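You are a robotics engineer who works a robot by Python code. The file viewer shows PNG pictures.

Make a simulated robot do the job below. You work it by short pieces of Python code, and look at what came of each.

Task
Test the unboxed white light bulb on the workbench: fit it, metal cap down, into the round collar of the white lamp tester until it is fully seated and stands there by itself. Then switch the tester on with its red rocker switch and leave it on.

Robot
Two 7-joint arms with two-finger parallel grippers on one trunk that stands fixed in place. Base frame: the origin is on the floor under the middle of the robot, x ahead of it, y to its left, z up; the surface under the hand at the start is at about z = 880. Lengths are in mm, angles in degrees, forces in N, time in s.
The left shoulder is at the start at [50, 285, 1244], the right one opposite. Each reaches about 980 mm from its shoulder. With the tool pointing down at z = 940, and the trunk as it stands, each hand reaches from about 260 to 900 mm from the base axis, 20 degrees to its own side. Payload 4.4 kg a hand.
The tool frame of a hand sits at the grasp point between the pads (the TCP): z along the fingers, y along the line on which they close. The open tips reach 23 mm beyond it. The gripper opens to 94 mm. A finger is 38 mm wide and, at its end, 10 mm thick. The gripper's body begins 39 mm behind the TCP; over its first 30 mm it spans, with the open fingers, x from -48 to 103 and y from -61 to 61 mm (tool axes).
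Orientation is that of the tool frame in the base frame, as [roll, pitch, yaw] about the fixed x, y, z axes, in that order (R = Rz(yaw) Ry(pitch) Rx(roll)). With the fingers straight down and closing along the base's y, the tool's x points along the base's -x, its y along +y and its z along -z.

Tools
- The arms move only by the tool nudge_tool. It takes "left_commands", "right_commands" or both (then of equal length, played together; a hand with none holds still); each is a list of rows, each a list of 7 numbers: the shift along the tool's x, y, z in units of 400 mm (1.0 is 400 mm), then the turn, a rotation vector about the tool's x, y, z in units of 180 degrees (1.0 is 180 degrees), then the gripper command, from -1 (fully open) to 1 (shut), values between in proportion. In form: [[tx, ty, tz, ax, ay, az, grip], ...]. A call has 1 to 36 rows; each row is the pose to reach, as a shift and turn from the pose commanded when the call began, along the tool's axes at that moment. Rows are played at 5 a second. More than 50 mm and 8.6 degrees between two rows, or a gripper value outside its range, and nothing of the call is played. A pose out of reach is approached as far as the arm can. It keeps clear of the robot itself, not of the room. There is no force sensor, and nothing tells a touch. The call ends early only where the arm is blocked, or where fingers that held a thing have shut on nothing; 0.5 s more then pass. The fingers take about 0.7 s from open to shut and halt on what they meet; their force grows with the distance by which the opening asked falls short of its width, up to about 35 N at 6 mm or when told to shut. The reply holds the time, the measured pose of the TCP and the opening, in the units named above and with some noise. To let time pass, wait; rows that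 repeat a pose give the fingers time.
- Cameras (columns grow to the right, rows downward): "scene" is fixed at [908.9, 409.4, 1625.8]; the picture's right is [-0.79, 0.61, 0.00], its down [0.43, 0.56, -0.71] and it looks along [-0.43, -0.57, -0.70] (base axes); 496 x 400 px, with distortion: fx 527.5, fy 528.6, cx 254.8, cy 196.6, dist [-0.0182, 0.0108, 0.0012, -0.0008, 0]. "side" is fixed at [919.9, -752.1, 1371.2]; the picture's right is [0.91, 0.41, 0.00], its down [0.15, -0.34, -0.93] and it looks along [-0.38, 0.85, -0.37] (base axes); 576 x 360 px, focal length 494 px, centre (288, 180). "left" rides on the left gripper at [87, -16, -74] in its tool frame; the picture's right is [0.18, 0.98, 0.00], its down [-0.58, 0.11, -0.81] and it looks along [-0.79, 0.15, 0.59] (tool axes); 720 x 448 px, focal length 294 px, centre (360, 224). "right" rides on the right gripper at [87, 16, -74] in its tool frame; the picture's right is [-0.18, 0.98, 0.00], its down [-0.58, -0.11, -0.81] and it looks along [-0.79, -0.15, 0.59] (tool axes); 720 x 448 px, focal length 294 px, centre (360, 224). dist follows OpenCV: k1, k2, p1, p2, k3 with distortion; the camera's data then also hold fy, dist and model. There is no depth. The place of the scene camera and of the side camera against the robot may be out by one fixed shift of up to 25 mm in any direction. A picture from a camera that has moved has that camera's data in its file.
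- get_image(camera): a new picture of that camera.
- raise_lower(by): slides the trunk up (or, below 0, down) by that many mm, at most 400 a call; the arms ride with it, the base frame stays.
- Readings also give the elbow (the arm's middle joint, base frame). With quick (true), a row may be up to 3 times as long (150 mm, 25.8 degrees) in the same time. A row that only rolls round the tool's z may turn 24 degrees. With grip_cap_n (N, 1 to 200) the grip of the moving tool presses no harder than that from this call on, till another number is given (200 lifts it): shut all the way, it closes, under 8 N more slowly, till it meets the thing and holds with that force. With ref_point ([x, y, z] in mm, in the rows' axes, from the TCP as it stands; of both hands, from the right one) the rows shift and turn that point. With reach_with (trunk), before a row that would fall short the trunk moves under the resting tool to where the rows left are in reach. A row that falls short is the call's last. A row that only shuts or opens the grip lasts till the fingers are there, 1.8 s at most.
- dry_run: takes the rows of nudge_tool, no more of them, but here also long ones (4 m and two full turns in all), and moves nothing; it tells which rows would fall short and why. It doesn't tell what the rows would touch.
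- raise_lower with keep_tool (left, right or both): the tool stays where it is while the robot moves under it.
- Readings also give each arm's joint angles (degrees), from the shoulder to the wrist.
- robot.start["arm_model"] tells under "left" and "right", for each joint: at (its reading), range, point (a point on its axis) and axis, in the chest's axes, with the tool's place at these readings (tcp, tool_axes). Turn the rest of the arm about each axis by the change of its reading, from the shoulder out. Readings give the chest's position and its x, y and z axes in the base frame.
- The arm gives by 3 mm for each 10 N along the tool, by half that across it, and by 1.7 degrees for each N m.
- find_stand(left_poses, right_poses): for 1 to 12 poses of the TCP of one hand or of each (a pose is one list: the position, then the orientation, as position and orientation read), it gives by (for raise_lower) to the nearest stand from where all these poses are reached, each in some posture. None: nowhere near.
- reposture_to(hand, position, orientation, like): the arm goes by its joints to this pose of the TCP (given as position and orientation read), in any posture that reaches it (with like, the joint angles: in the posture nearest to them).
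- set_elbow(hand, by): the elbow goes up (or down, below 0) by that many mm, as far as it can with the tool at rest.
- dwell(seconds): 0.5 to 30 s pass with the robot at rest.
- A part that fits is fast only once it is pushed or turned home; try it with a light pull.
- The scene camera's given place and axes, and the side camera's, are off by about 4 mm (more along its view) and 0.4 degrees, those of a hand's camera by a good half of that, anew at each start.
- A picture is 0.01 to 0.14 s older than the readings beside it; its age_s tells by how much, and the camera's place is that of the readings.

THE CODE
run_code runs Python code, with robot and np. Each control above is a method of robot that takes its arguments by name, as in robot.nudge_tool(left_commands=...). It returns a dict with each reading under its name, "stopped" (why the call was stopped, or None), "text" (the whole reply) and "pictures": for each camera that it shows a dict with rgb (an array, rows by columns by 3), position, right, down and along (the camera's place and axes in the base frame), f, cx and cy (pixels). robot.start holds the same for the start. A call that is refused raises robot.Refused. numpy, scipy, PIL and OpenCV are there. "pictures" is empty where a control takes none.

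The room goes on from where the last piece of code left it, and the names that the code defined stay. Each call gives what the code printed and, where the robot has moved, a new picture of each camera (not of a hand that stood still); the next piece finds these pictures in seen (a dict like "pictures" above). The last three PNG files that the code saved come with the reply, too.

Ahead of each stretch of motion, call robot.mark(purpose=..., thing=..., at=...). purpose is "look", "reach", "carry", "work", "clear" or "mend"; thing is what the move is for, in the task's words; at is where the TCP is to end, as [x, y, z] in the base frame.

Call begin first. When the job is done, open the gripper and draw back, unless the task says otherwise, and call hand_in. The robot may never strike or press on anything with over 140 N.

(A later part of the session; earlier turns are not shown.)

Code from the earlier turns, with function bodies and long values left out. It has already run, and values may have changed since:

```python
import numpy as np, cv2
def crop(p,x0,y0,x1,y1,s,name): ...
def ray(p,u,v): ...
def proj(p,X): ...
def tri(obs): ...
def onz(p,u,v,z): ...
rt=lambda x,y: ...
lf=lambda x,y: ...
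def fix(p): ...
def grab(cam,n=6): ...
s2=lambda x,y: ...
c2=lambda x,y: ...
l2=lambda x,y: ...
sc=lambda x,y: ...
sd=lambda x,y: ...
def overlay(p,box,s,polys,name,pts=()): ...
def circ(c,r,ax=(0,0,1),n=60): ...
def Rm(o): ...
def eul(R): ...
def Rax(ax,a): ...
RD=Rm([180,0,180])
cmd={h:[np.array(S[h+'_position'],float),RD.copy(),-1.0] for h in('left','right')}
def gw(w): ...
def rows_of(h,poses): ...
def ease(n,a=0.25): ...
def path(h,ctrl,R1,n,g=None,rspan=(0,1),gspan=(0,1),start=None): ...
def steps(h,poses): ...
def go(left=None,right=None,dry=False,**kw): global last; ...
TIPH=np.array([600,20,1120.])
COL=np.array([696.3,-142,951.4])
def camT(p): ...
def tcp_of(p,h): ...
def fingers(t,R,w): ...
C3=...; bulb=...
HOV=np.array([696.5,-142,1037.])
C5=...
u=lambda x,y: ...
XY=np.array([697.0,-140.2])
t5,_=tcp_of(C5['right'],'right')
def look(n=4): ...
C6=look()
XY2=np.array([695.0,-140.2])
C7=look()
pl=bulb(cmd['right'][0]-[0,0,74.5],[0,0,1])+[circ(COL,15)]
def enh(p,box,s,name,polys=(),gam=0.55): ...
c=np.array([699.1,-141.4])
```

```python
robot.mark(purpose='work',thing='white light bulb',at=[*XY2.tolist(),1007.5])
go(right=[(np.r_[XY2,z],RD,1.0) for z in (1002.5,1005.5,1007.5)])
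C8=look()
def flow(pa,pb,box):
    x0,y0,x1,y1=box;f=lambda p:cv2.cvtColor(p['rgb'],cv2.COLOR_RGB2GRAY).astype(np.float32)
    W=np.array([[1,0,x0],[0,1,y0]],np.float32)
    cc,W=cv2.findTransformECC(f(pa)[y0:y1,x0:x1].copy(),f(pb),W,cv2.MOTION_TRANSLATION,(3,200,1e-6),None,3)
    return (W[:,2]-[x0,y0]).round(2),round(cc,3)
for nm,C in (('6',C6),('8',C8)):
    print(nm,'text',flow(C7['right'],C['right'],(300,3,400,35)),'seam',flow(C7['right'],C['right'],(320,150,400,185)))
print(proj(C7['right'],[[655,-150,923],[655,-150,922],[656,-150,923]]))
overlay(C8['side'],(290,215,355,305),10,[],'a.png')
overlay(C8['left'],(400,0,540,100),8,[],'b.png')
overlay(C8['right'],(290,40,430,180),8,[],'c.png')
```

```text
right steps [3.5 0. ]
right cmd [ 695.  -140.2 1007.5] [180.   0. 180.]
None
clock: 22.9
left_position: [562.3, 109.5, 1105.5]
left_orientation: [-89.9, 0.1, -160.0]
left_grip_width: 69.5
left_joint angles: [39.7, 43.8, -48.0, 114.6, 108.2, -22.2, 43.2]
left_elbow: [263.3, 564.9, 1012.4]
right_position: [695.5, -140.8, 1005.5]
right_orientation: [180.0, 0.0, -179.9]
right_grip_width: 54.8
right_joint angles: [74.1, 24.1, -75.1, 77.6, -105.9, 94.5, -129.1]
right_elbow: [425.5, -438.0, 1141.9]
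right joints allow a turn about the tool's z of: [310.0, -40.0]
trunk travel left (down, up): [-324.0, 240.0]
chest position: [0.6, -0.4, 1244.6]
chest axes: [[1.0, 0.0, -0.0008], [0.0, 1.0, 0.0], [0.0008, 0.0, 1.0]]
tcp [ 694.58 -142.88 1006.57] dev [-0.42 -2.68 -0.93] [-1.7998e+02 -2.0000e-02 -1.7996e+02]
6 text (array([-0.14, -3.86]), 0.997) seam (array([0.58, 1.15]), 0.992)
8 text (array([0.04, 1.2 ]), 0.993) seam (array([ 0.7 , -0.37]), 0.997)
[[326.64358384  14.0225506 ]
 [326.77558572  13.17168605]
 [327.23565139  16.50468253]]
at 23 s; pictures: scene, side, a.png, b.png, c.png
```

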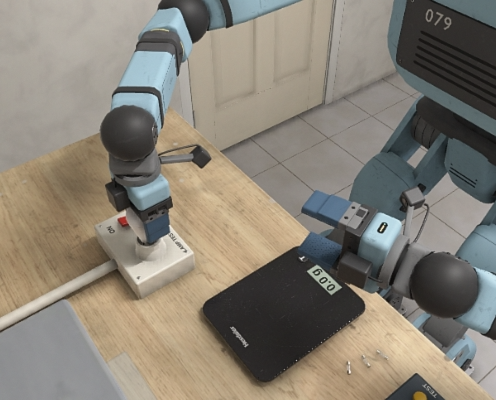

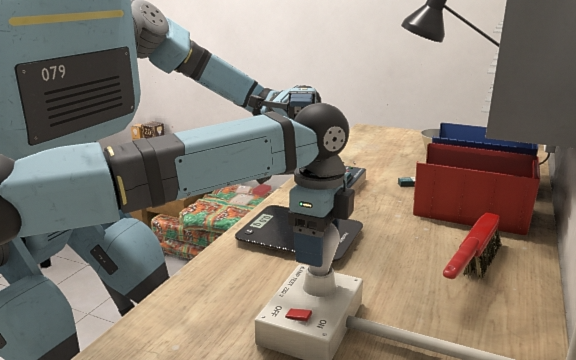

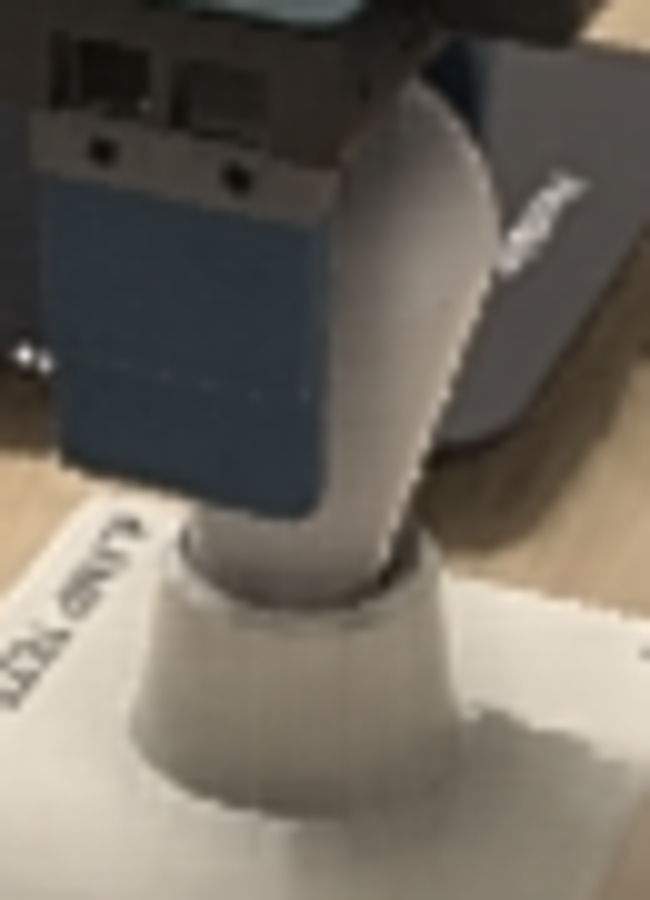

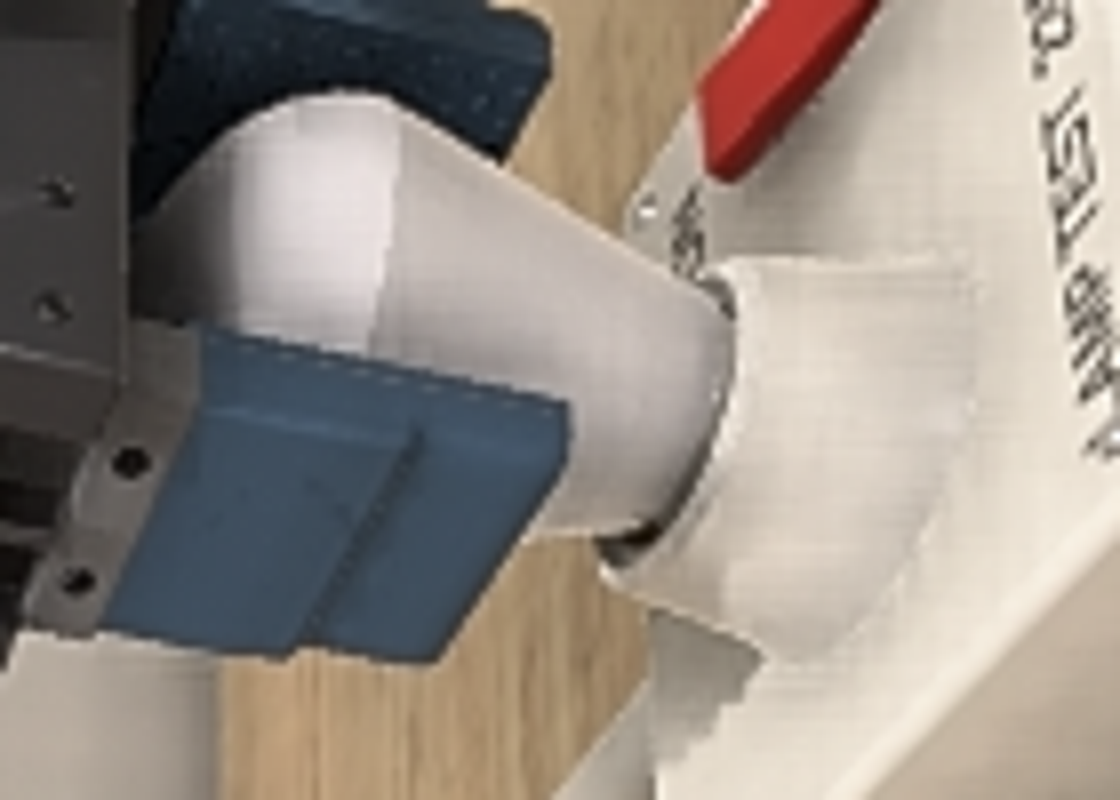

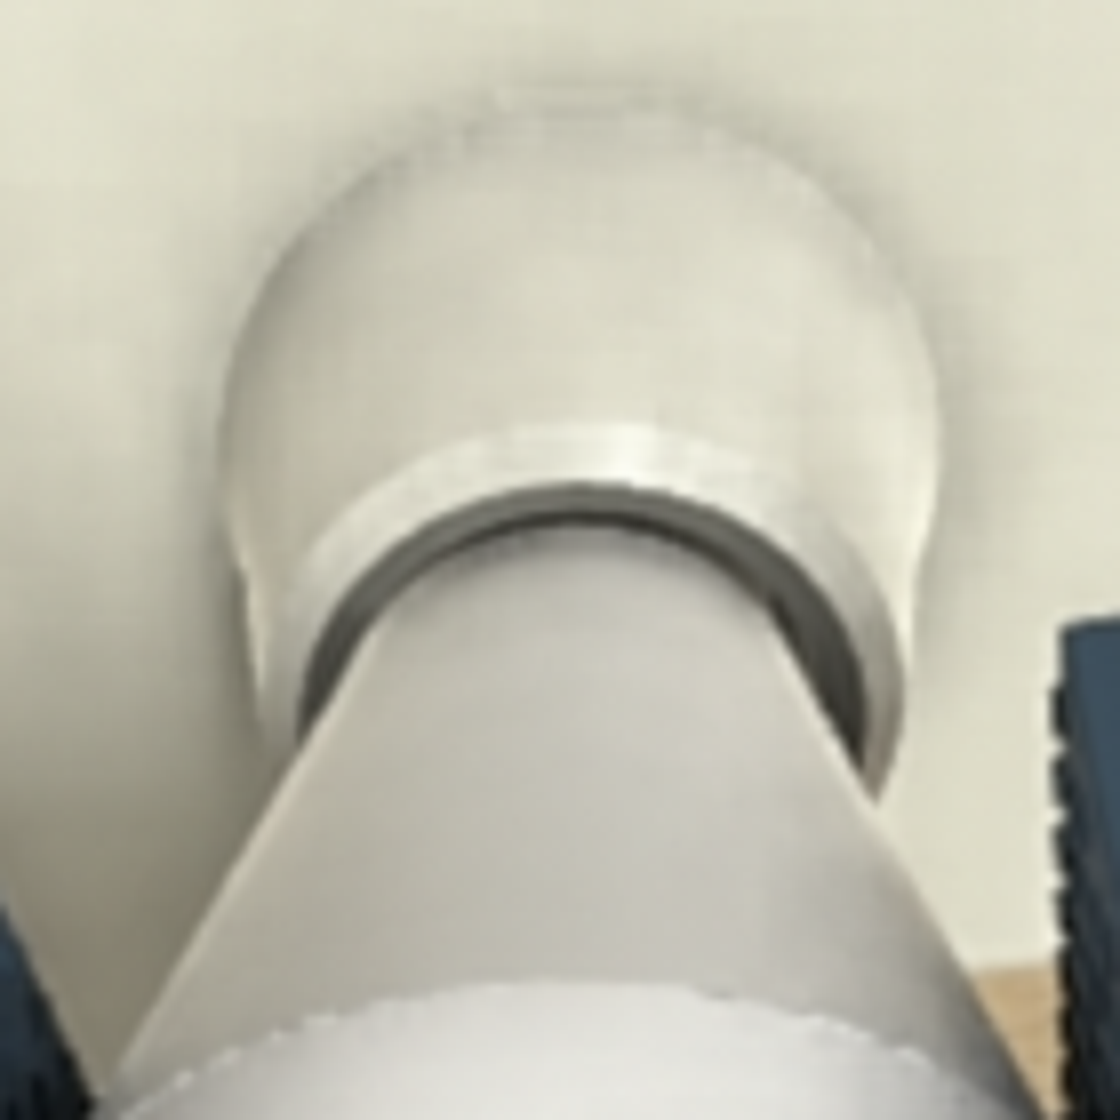

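```python
RP=Rax('x',22)@RD
PP=np.array([724,-222,970.])
st=(np.r_[XY2,1005.8],RD,gw(76))
pS=path('right',[[695,-140,1100],[697,-145,1130],[724,-265,1110],[724,-245,1020],PP],RP,16,1.0,rspan=(.25,.7),gspan=(.36,.75),start=st)
def clear(ps,lag=1):
    c=np.array([695,-140.5,1008.]);out=[]
    for i,(p,R,g) in enumerate(ps):
        w=(1-ps[max(0,i-lag)][2])*47;w2=(1-g)*47;q=R.T@(c-p)
        bx=[((-19,w2/2,-39),(19,w/2+16,23)),((-19,-w/2-16,-39),(19,-w2/2,23)),((-48,-61,-120),(103,61,-39))]
        out.append([*p.round(),round(w2)]+[round(np.linalg.norm(q-np.clip(q,a,b))-28,1) for a,b in bx])
    return np.array(out)
np.set_printoptions(suppress=True,linewidth=150)
print(clear(pS))
go(right=pS+[(PP-[0,0,22],RP,1.0)],dry=True)
```

```text
[[ 695.  -140.  1009.    76.    10.3    9.7   11.6]
 [ 695.  -140.  1017.    76.    10.3    9.7   20.2]
 [ 695.  -141.  1031.    76.    10.    10.    34.4]
 [ 696.  -142.  1051.    76.    13.7   16.5   54.3]
 [ 697.  -147.  1073.    76.    24.5   33.7   76.3]
 [ 700.  -160.  1091.    76.    38.2   52.5   95.6]
 [ 705.  -181.  1098.    65.    43.9   65.4  105.7]
 [ 711.  -202.  1092.    49.    43.8   70.1  105.8]
 [ 716.  -219.  1077.    32.    39.4   69.5   99.6]
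 [ 719.  -230.  1058.    16.    37.2   65.    89.3]
 [ 722.  -235.  1036.     0.    38.2   58.8   73.9]
 [ 723.  -235.  1013.     0.    44.3   59.8   55.1]
 [ 724.  -231.   994.     0.    45.8   61.7   38.1]
 [ 724.  -226.   980.     0.    46.7   62.5   26.1]
 [ 724.  -223.   973.     0.    46.6   62.5   19.1]
 [ 724.  -222.   970.     0.    46.5   62.4   16.8]]
right steps [22.7  4.1]
every row is in reach
at 23 s; pictures: scene, side
```

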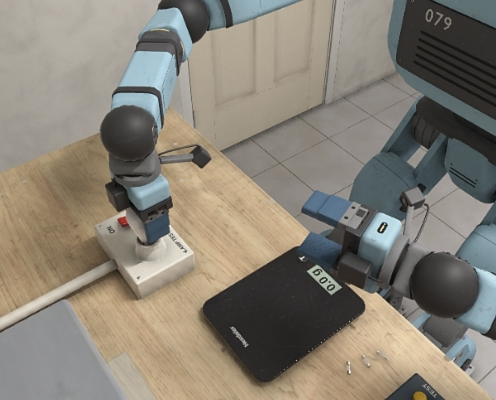

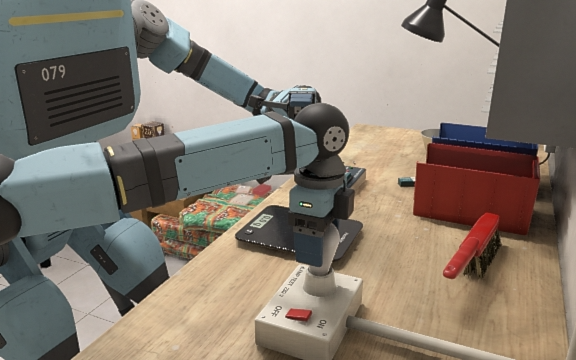

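```python
RP=Rax('x',26)@RD
PP=np.array([724,-223.5,968.])
pS=path('right',[[695,-140,1090],[697,-145,1115],[724,-265,1095],[724,-240,1015],PP],RP,14,1.0,rspan=(.25,.75),gspan=(.36,.75),start=st)
cl=clear(pS+[(PP-[0,0,20],RP,1.0)]);print(cl)
assert cl[:,4:].min()>9
robot.mark(purpose='clear',thing='white light bulb',at=st[0].tolist())
go(right=[(st[0],RD,1.0),st,st])
assert last['right_grip_width']>72
robot.mark(purpose='reach',thing='red rocker switch',at=PP.tolist())
go(right=pS)
C9=look()
t,R=cmd['right'][:2]
rk=[np.array([[712,-230.4,932],[712,-213,932],[679.5,-213,925.7],[679.5,-230.4,925.7],[712,-230.4,932]])]
tipbox=lambda t:[np.array([t+R@np.array(q) for q in [(19,-8,23),(19,8,23),(-19,8,23),(-19,-8,23),(19,-8,23)]])]
pl=rk+tipbox(t)+tipbox(t-[0,0,14])
overlay(C9['side'],(255,200,375,345),8,pl,'a.png')
overlay(C9['scene'],(80,160,190,270),9,pl,'b.png')
overlay(C9['right'],(260,40,460,220),5,pl,'c.png')
```

```text
[[ 695.  -140.  1009.    76.    10.3    9.7   12.2]
 [ 695.  -140.  1019.    76.    10.2    9.8   22.4]
 [ 695.  -141.  1036.    76.     9.9   10.9   39.4]
 [ 696.  -145.  1060.    76.    16.1   23.5   62.8]
 [ 699.  -158.  1079.    76.    27.1   43.1   83.3]
 [ 705.  -179.  1086.    67.    32.2   57.6   93.9]
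 [ 711.  -201.  1080.    49.    32.7   62.9   94.7]
 [ 716.  -219.  1065.    30.    29.9   63.2   89.4]
 [ 720.  -230.  1044.    12.    31.2   59.5   79.7]
 [ 722.  -234.  1021.     0.    36.5   56.4   65.5]
 [ 724.  -232.   997.     0.    43.9   59.7   46.3]
 [ 724.  -228.   981.     0.    47.    62.9   32.5]
 [ 724.  -225.   971.     0.    48.4   64.3   24.7]
 [ 724.  -224.   968.     0.    48.8   64.7   22.2]
 [ 724.  -224.   948.     0.    57.5   73.4   17.3]]
right steps [1.7 0. ]
right cmd [ 695.  -140.2 1005.8] [180.   0. 180.]
None
clock: 23.7
left_position: [561.7, 110.6, 1105.2]
left_orientation: [-90.0, 0.1, -159.9]
left_grip_width: 69.5
left_joint angles: [39.6, 43.8, -48.0, 114.6, 108.2, -22.2, 43.2]
left_elbow: [263.3, 564.9, 1012.4]
right_position: [694.2, -140.5, 1007.0]
right_orientation: [180.0, 0.1, -179.9]
right_grip_width: 75.8
right_joint angles: [74.1, 24.1, -75.2, 77.6, -106.0, 94.5, -129.1]
right_elbow: [425.5, -438.0, 1141.9]
right joints allow a turn about the tool's z of: [310.0, -40.0]
trunk travel left (down, up): [-324.0, 240.0]
chest position: [1.0, -1.4, 1243.3]
chest axes: [[1.0, 0.0, 0.0], [0.0, 1.0, 0.0], [0.0, 0.0, 1.0]]
right steps [23.8  4.9]
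right cmd [ 724.  -223.5  968. ] [154.   0. 180.]
None
clock: 27.0
left_position: [561.7, 110.7, 1105.2]
left_orientation: [-90.0, 0.1, -159.9]
left_grip_width: 69.5
left_joint angles: [39.6, 43.8, -48.0, 114.6, 108.2, -22.2, 43.2]
left_elbow: [263.3, 564.9, 1012.4]
right_position: [723.3, -225.2, 968.8]
right_orientation: [154.1, 0.1, -179.8]
right_grip_width: 0.0
right_joint angles: [64.1, 33.2, -63.5, 72.4, -92.1, 79.8, -148.0]
right_elbow: [378.3, -501.2, 1094.2]
right joints allow a turn about the tool's z of: [320.0, -20.0]
trunk travel left (down, up): [-324.0, 240.0]
chest position: [1.0, -1.4, 1243.3]
chest axes: [[1.0, 0.0, 0.0], [0.0, 1.0, 0.0], [0.0, 0.0, 1.0]]
tcp [ 723.19 -224.98  967.71] dev [-0.81 -1.48 -0.29] [154.17   0.07 179.96]
at 27 s; pictures: scene, right, side, a.png, b.png, c.png
```

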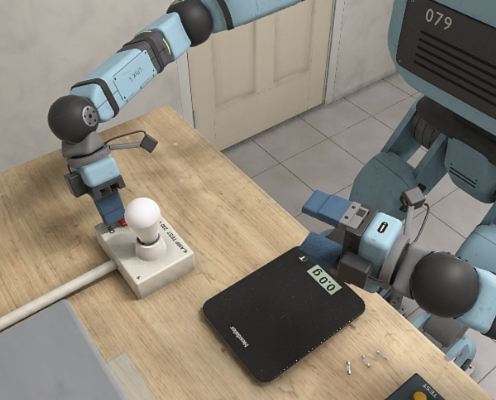

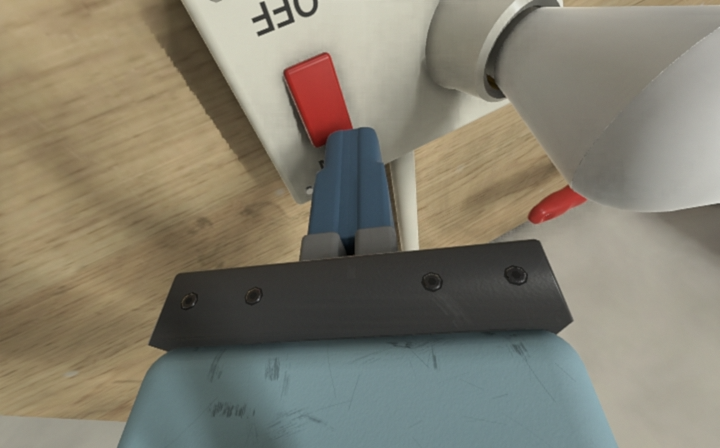

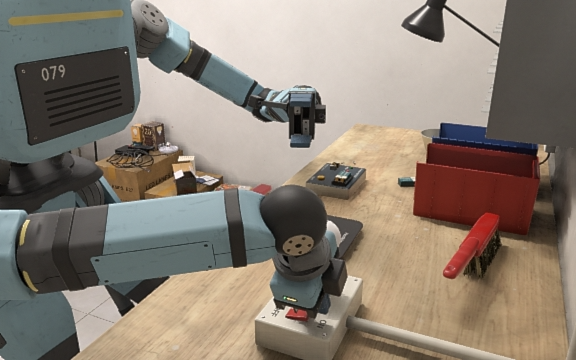

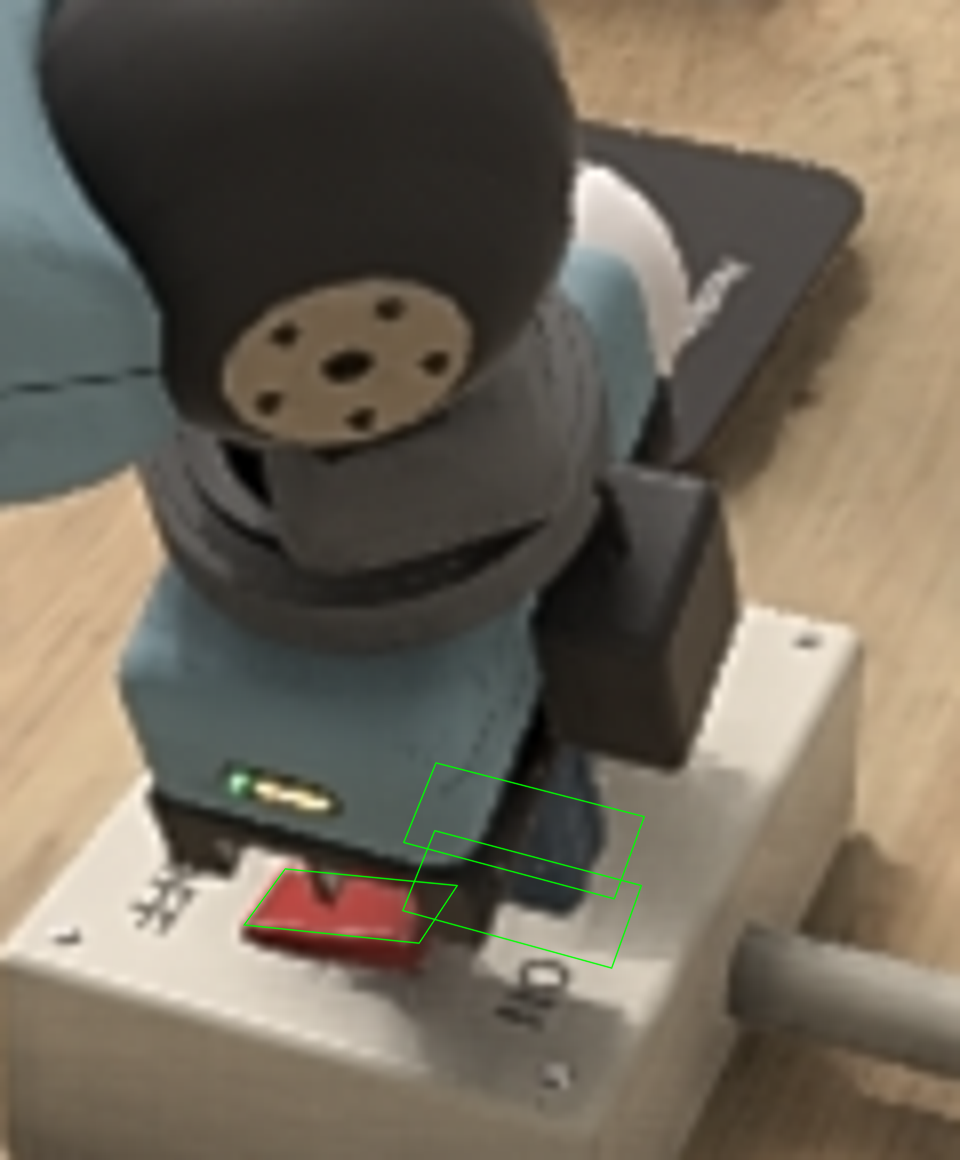

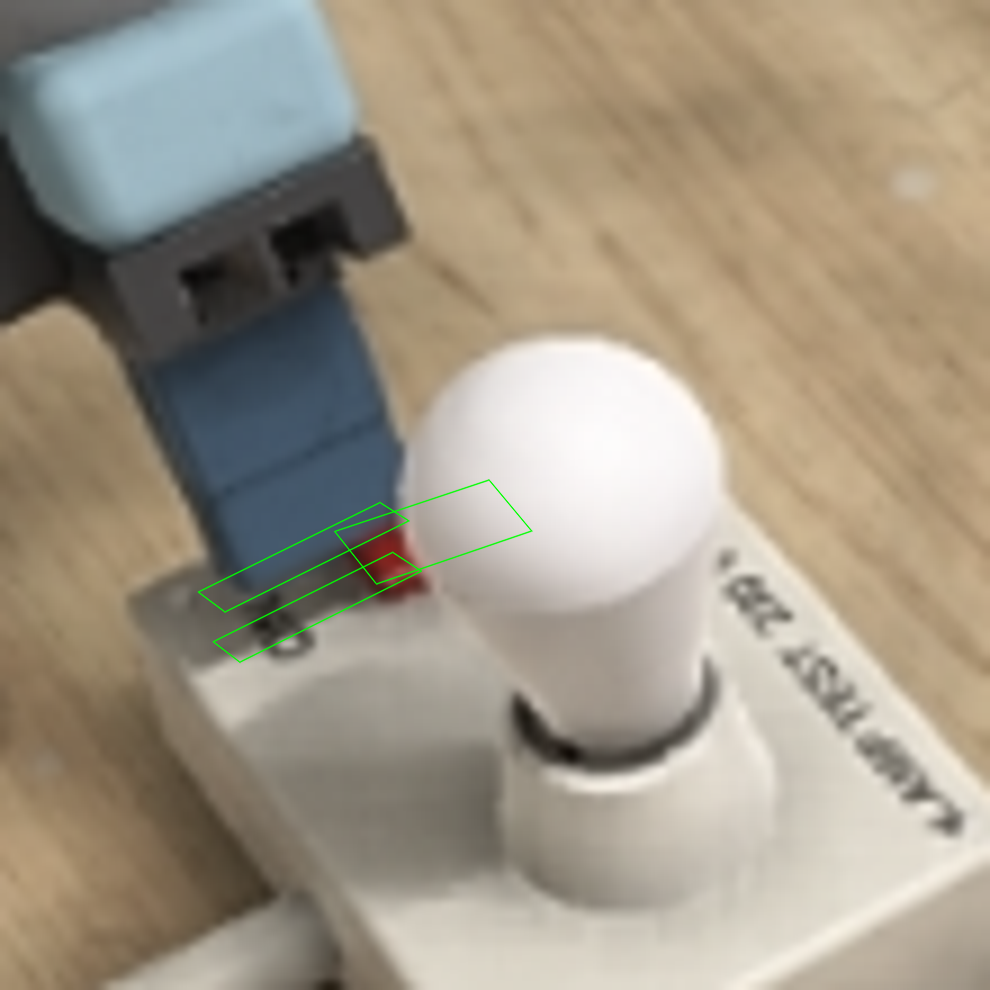

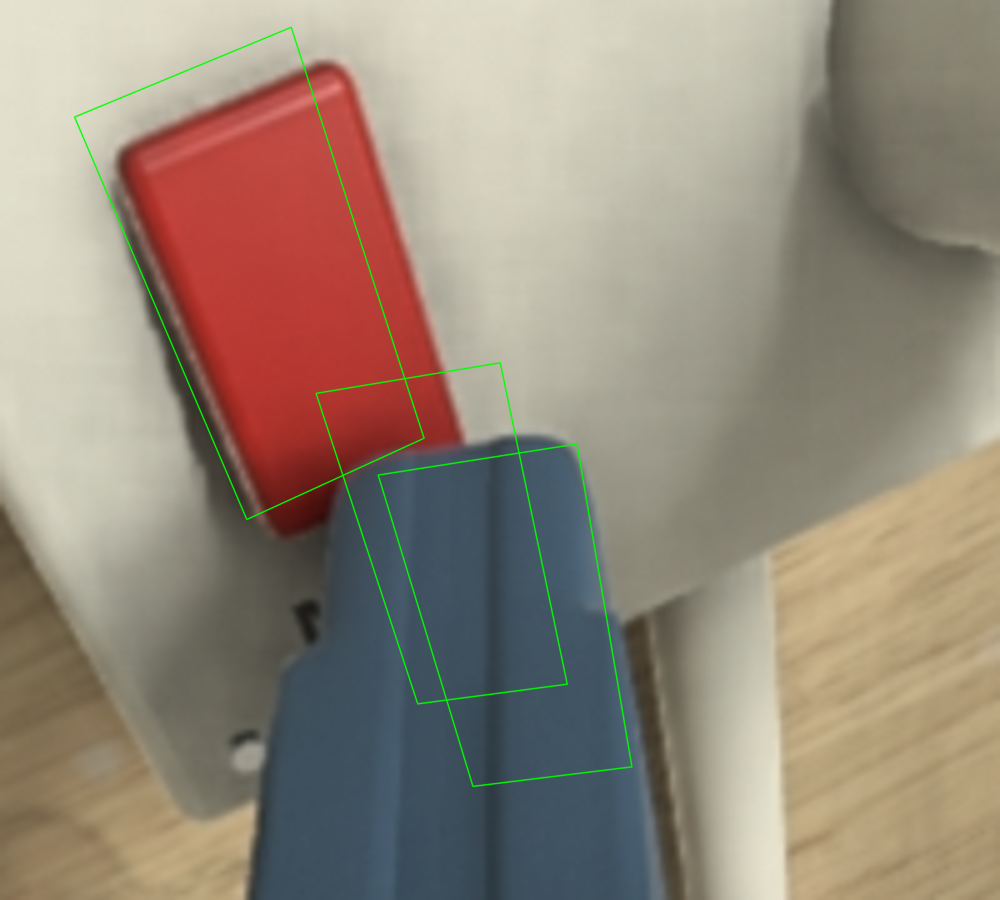

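```python
PZ=np.array([725.5,-223,950.])
robot.mark(purpose='work',thing='red rocker switch',at=PZ.tolist())
go(right=[(np.r_[PZ[:2],z],RP,1.0) for z in (964,959,955,952,950)])
C10=look()
overlay(C10['left'],(400,0,540,100),8,[],'a.png')
overlay(C10['scene'],(80,160,190,270),9,[],'b.png')
overlay(C10['right'],(260,40,460,220),5,rk,'c.png')
```

```text
right steps [5. 0.]
right cmd [ 725.5 -223.   950. ] [154.   0. 180.]
None
clock: 28.2
left_position: [561.2, 110.7, 1105.3]
left_orientation: [-89.9, 0.1, -159.9]
left_grip_width: 69.5
left_joint angles: [39.6, 43.8, -48.0, 114.6, 108.2, -22.2, 43.2]
left_elbow: [263.3, 564.9, 1012.4]
right_position: [726.2, -224.5, 953.4]
right_orientation: [154.1, 0.2, -179.9]
right_grip_width: 0.0
right_joint angles: [63.4, 32.6, -63.9, 71.0, -92.5, 78.7, -149.1]
right_elbow: [378.8, -499.0, 1091.5]
right joints allow a turn about the tool's z of: [320.0, -20.0]
trunk travel left (down, up): [-324.0, 240.0]
chest position: [0.5, -1.2, 1243.4]
chest axes: [[1.0, 0.0, 0.0005], [0.0, 1.0, -0.0002], [-0.0005, 0.0002, 1.0]]
tcp [ 725.78 -224.81  953.62] dev [ 0.28 -1.81  3.62] [154.15   0.07 179.98]
at 28 s; pictures: scene, right, side, a.png, b.png, c.png
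```

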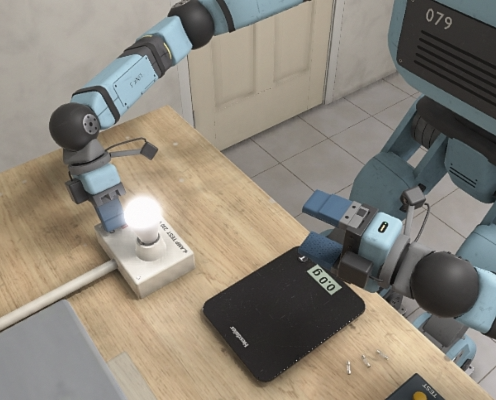

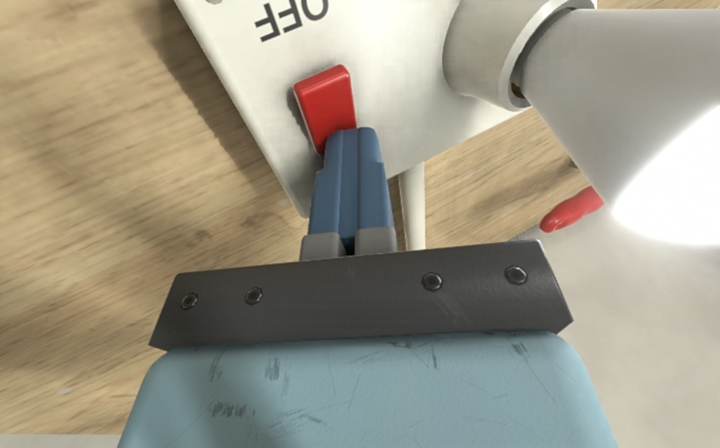

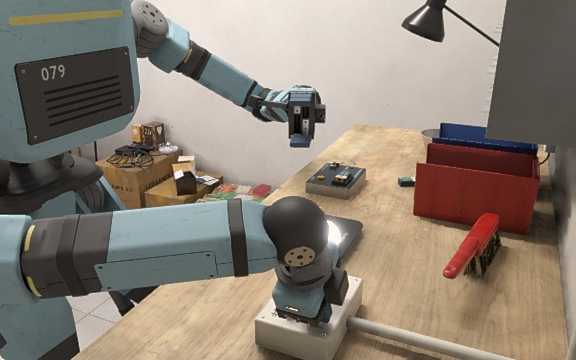

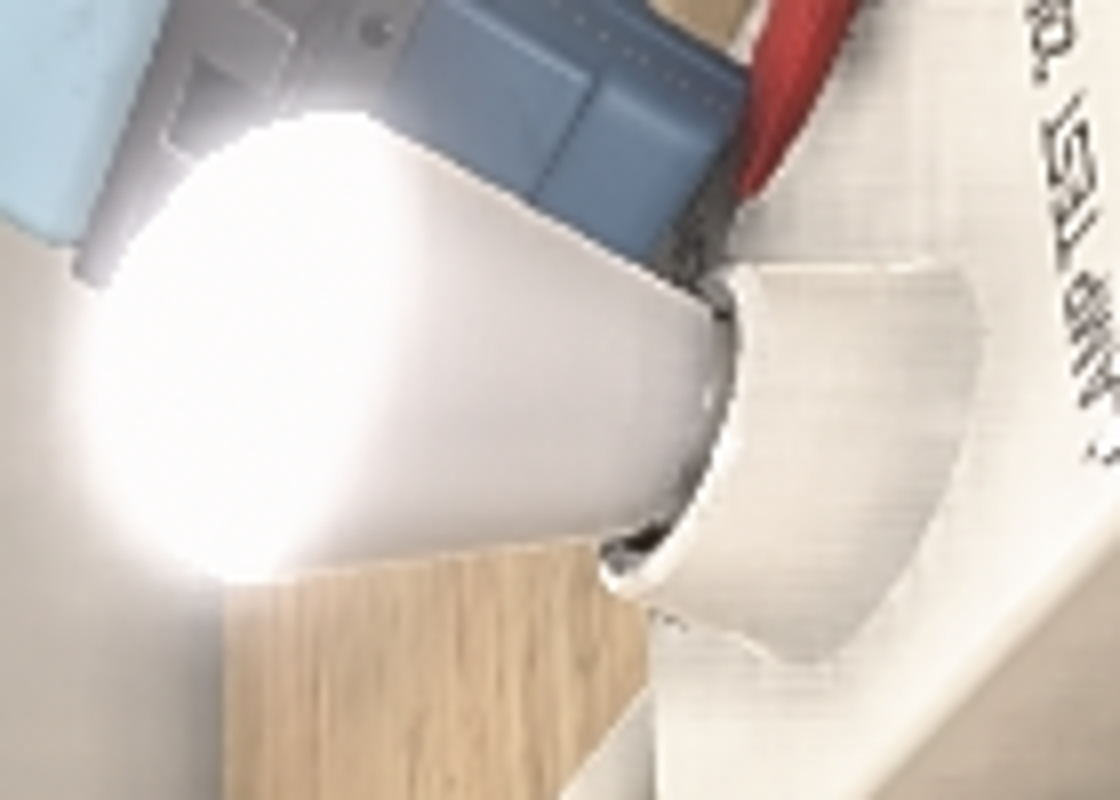

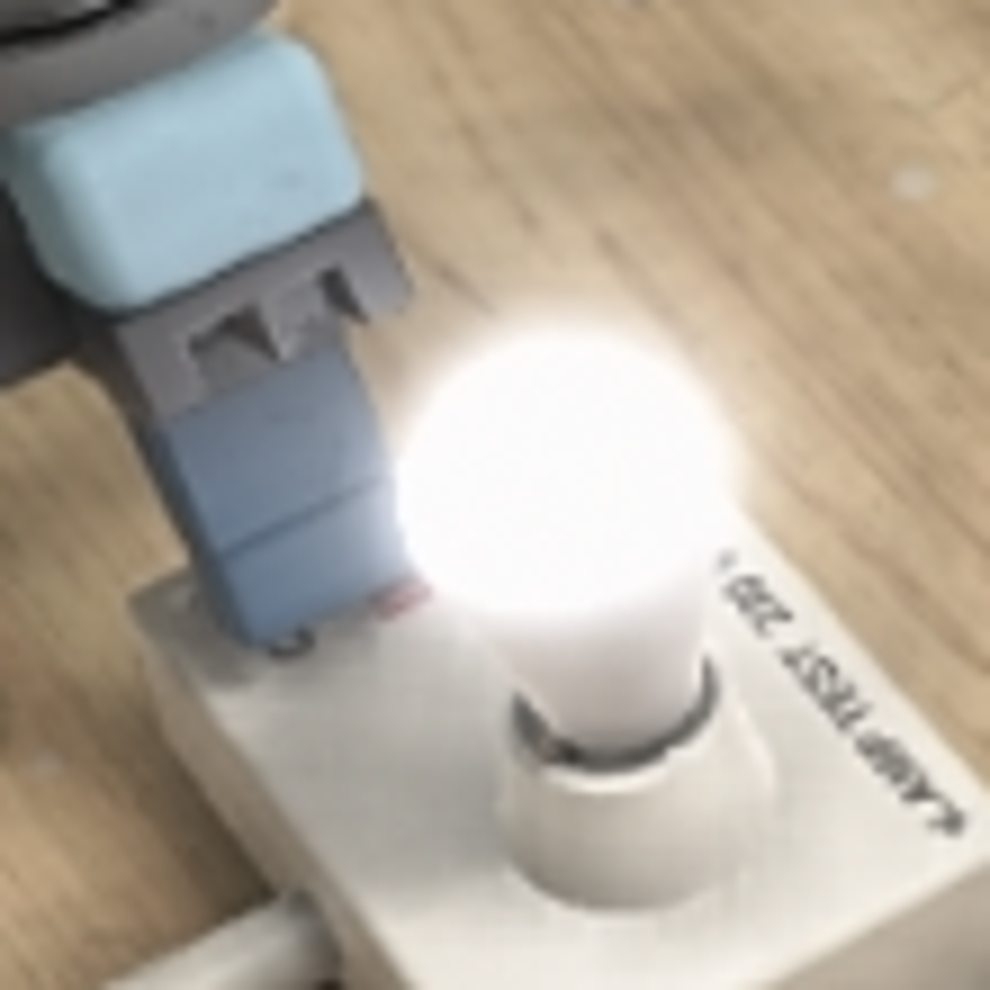

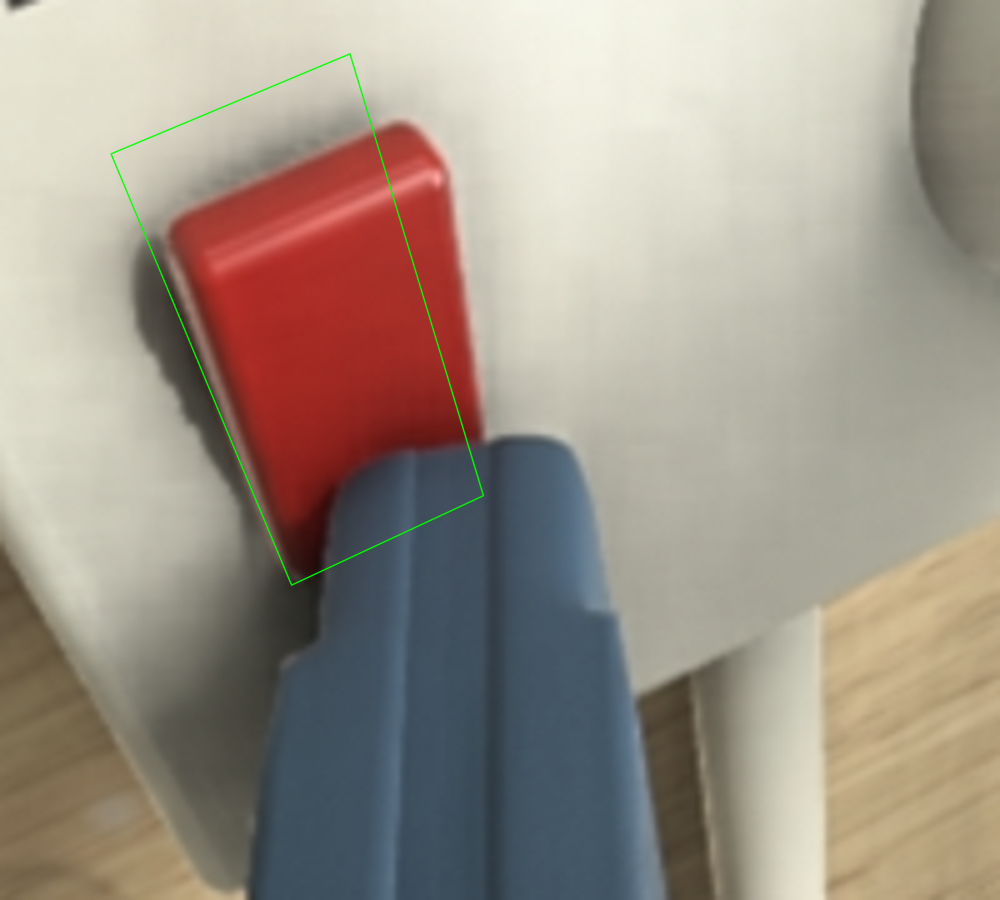

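```python
END=np.array([680,-310,1090.])
robot.mark(purpose='clear',thing='red rocker switch',at=END.tolist())
pE=path('right',[PZ+[0,-10,60],END],RP,8,-1.0,gspan=(.35,1))
print(clear(pE,0))
r=go(right=pE,dry=True)
if 'every row' in r['text']:
    go(right=pE)
    C11=look()
    overlay(C11['side'],(240,210,440,360),6,[],'a.png')
    overlay(C11['scene'],(80,180,210,310),8,[],'b.png')
```

```text
[[ 725.  -224.   957.     0.    54.5   70.4   19.4]
 [ 723.  -231.   978.     0.    51.    66.9   33.3]
 [ 718.  -243.  1003.     0.    52.2   67.8   58.4]
 [ 710.  -258.  1027.    22.    55.7   89.1   85.5]
 [ 701.  -274.  1049.    46.    68.3  116.6  112.9]
 [ 691.  -292.  1070.    70.    86.7  146.5  140.1]
 [ 683.  -305.  1085.    88.   102.5  169.8  160.3]
 [ 680.  -310.  1090.    94.   107.9  177.7  167. ]]
right steps [29.  0.]
every row is in reach
right steps [29.  0.]
right cmd [ 680. -310. 1090.] [154.   0. 180.]
None
clock: 30.4
left_position: [561.7, 110.5, 1105.2]
left_orientation: [-90.0, 0.1, -160.0]
left_grip_width: 69.5
left_joint angles: [39.6, 43.8, -48.0, 114.6, 108.2, -22.2, 43.2]
left_elbow: [263.3, 564.9, 1012.4]
right_position: [678.5, -312.5, 1089.1]
right_orientation: [154.0, 0.1, 179.9]
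right_grip_width: 93.8
right_joint angles: [68.9, 45.8, -58.5, 84.1, -84.9, 89.2, -145.1]
right_elbow: [337.6, -574.1, 1142.4]
right joints allow a turn about the tool's z of: [320.0, -20.0]
trunk travel left (down, up): [-324.0, 240.0]
chest position: [1.0, -1.5, 1243.3]
chest axes: [[1.0, 0.0, 0.0], [0.0, 1.0, 0.0001], [0.0, -0.0001, 1.0]]
tcp [ 678.32 -310.68 1088.03] dev [-1.68 -0.68 -1.97] [154.01   0.04 179.76]
at 30 s; pictures: scene, right, side, a.png, b.png
```

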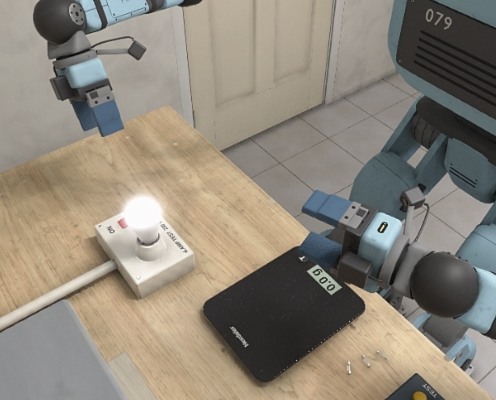

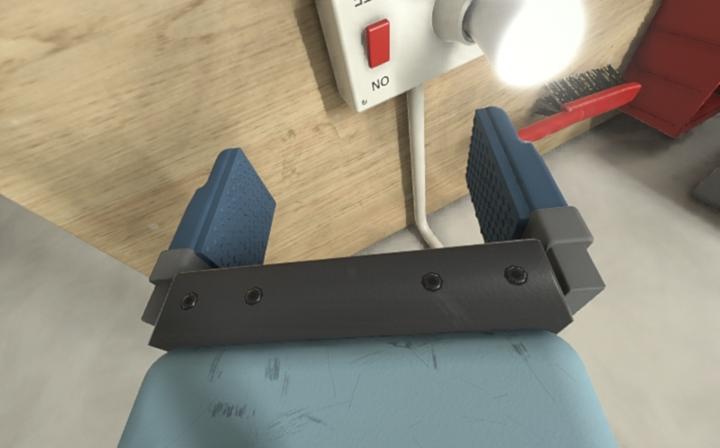

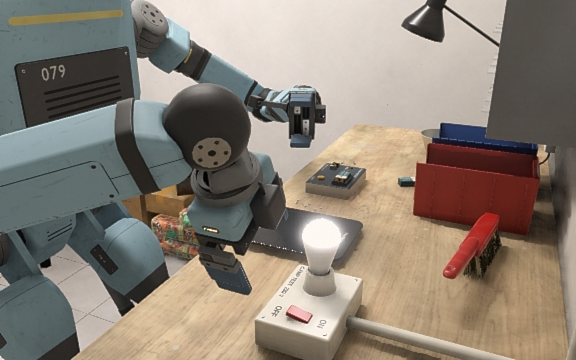

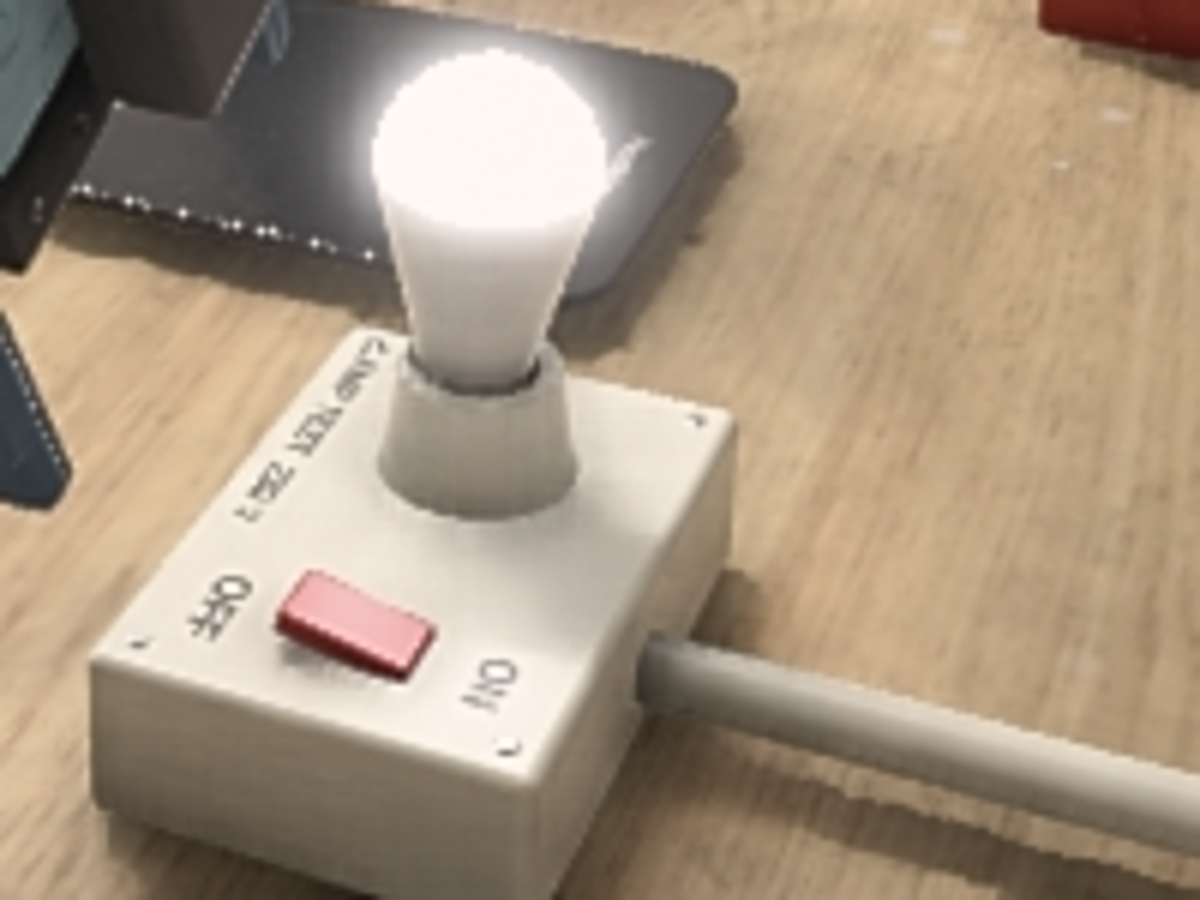

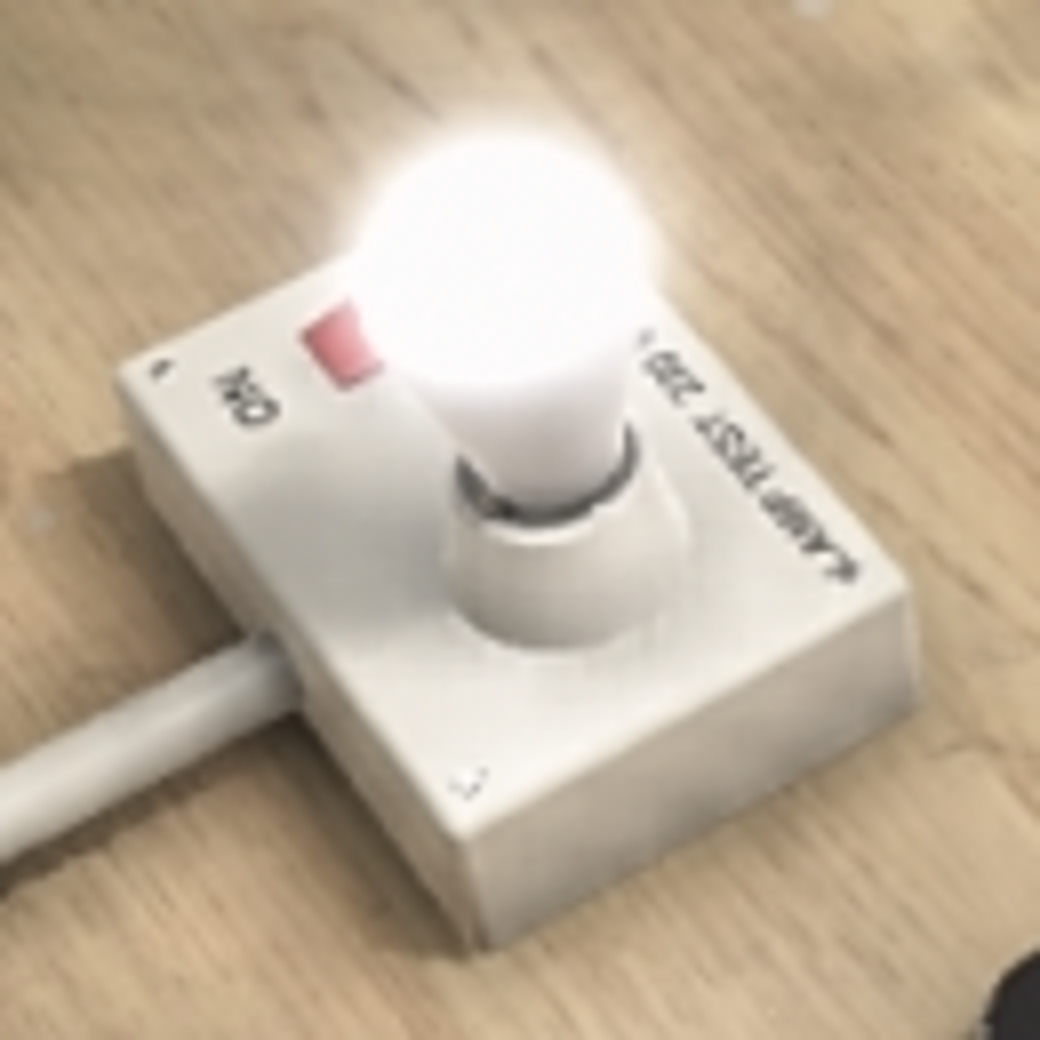

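Request:
hand_in()

```text
Handed in.
```

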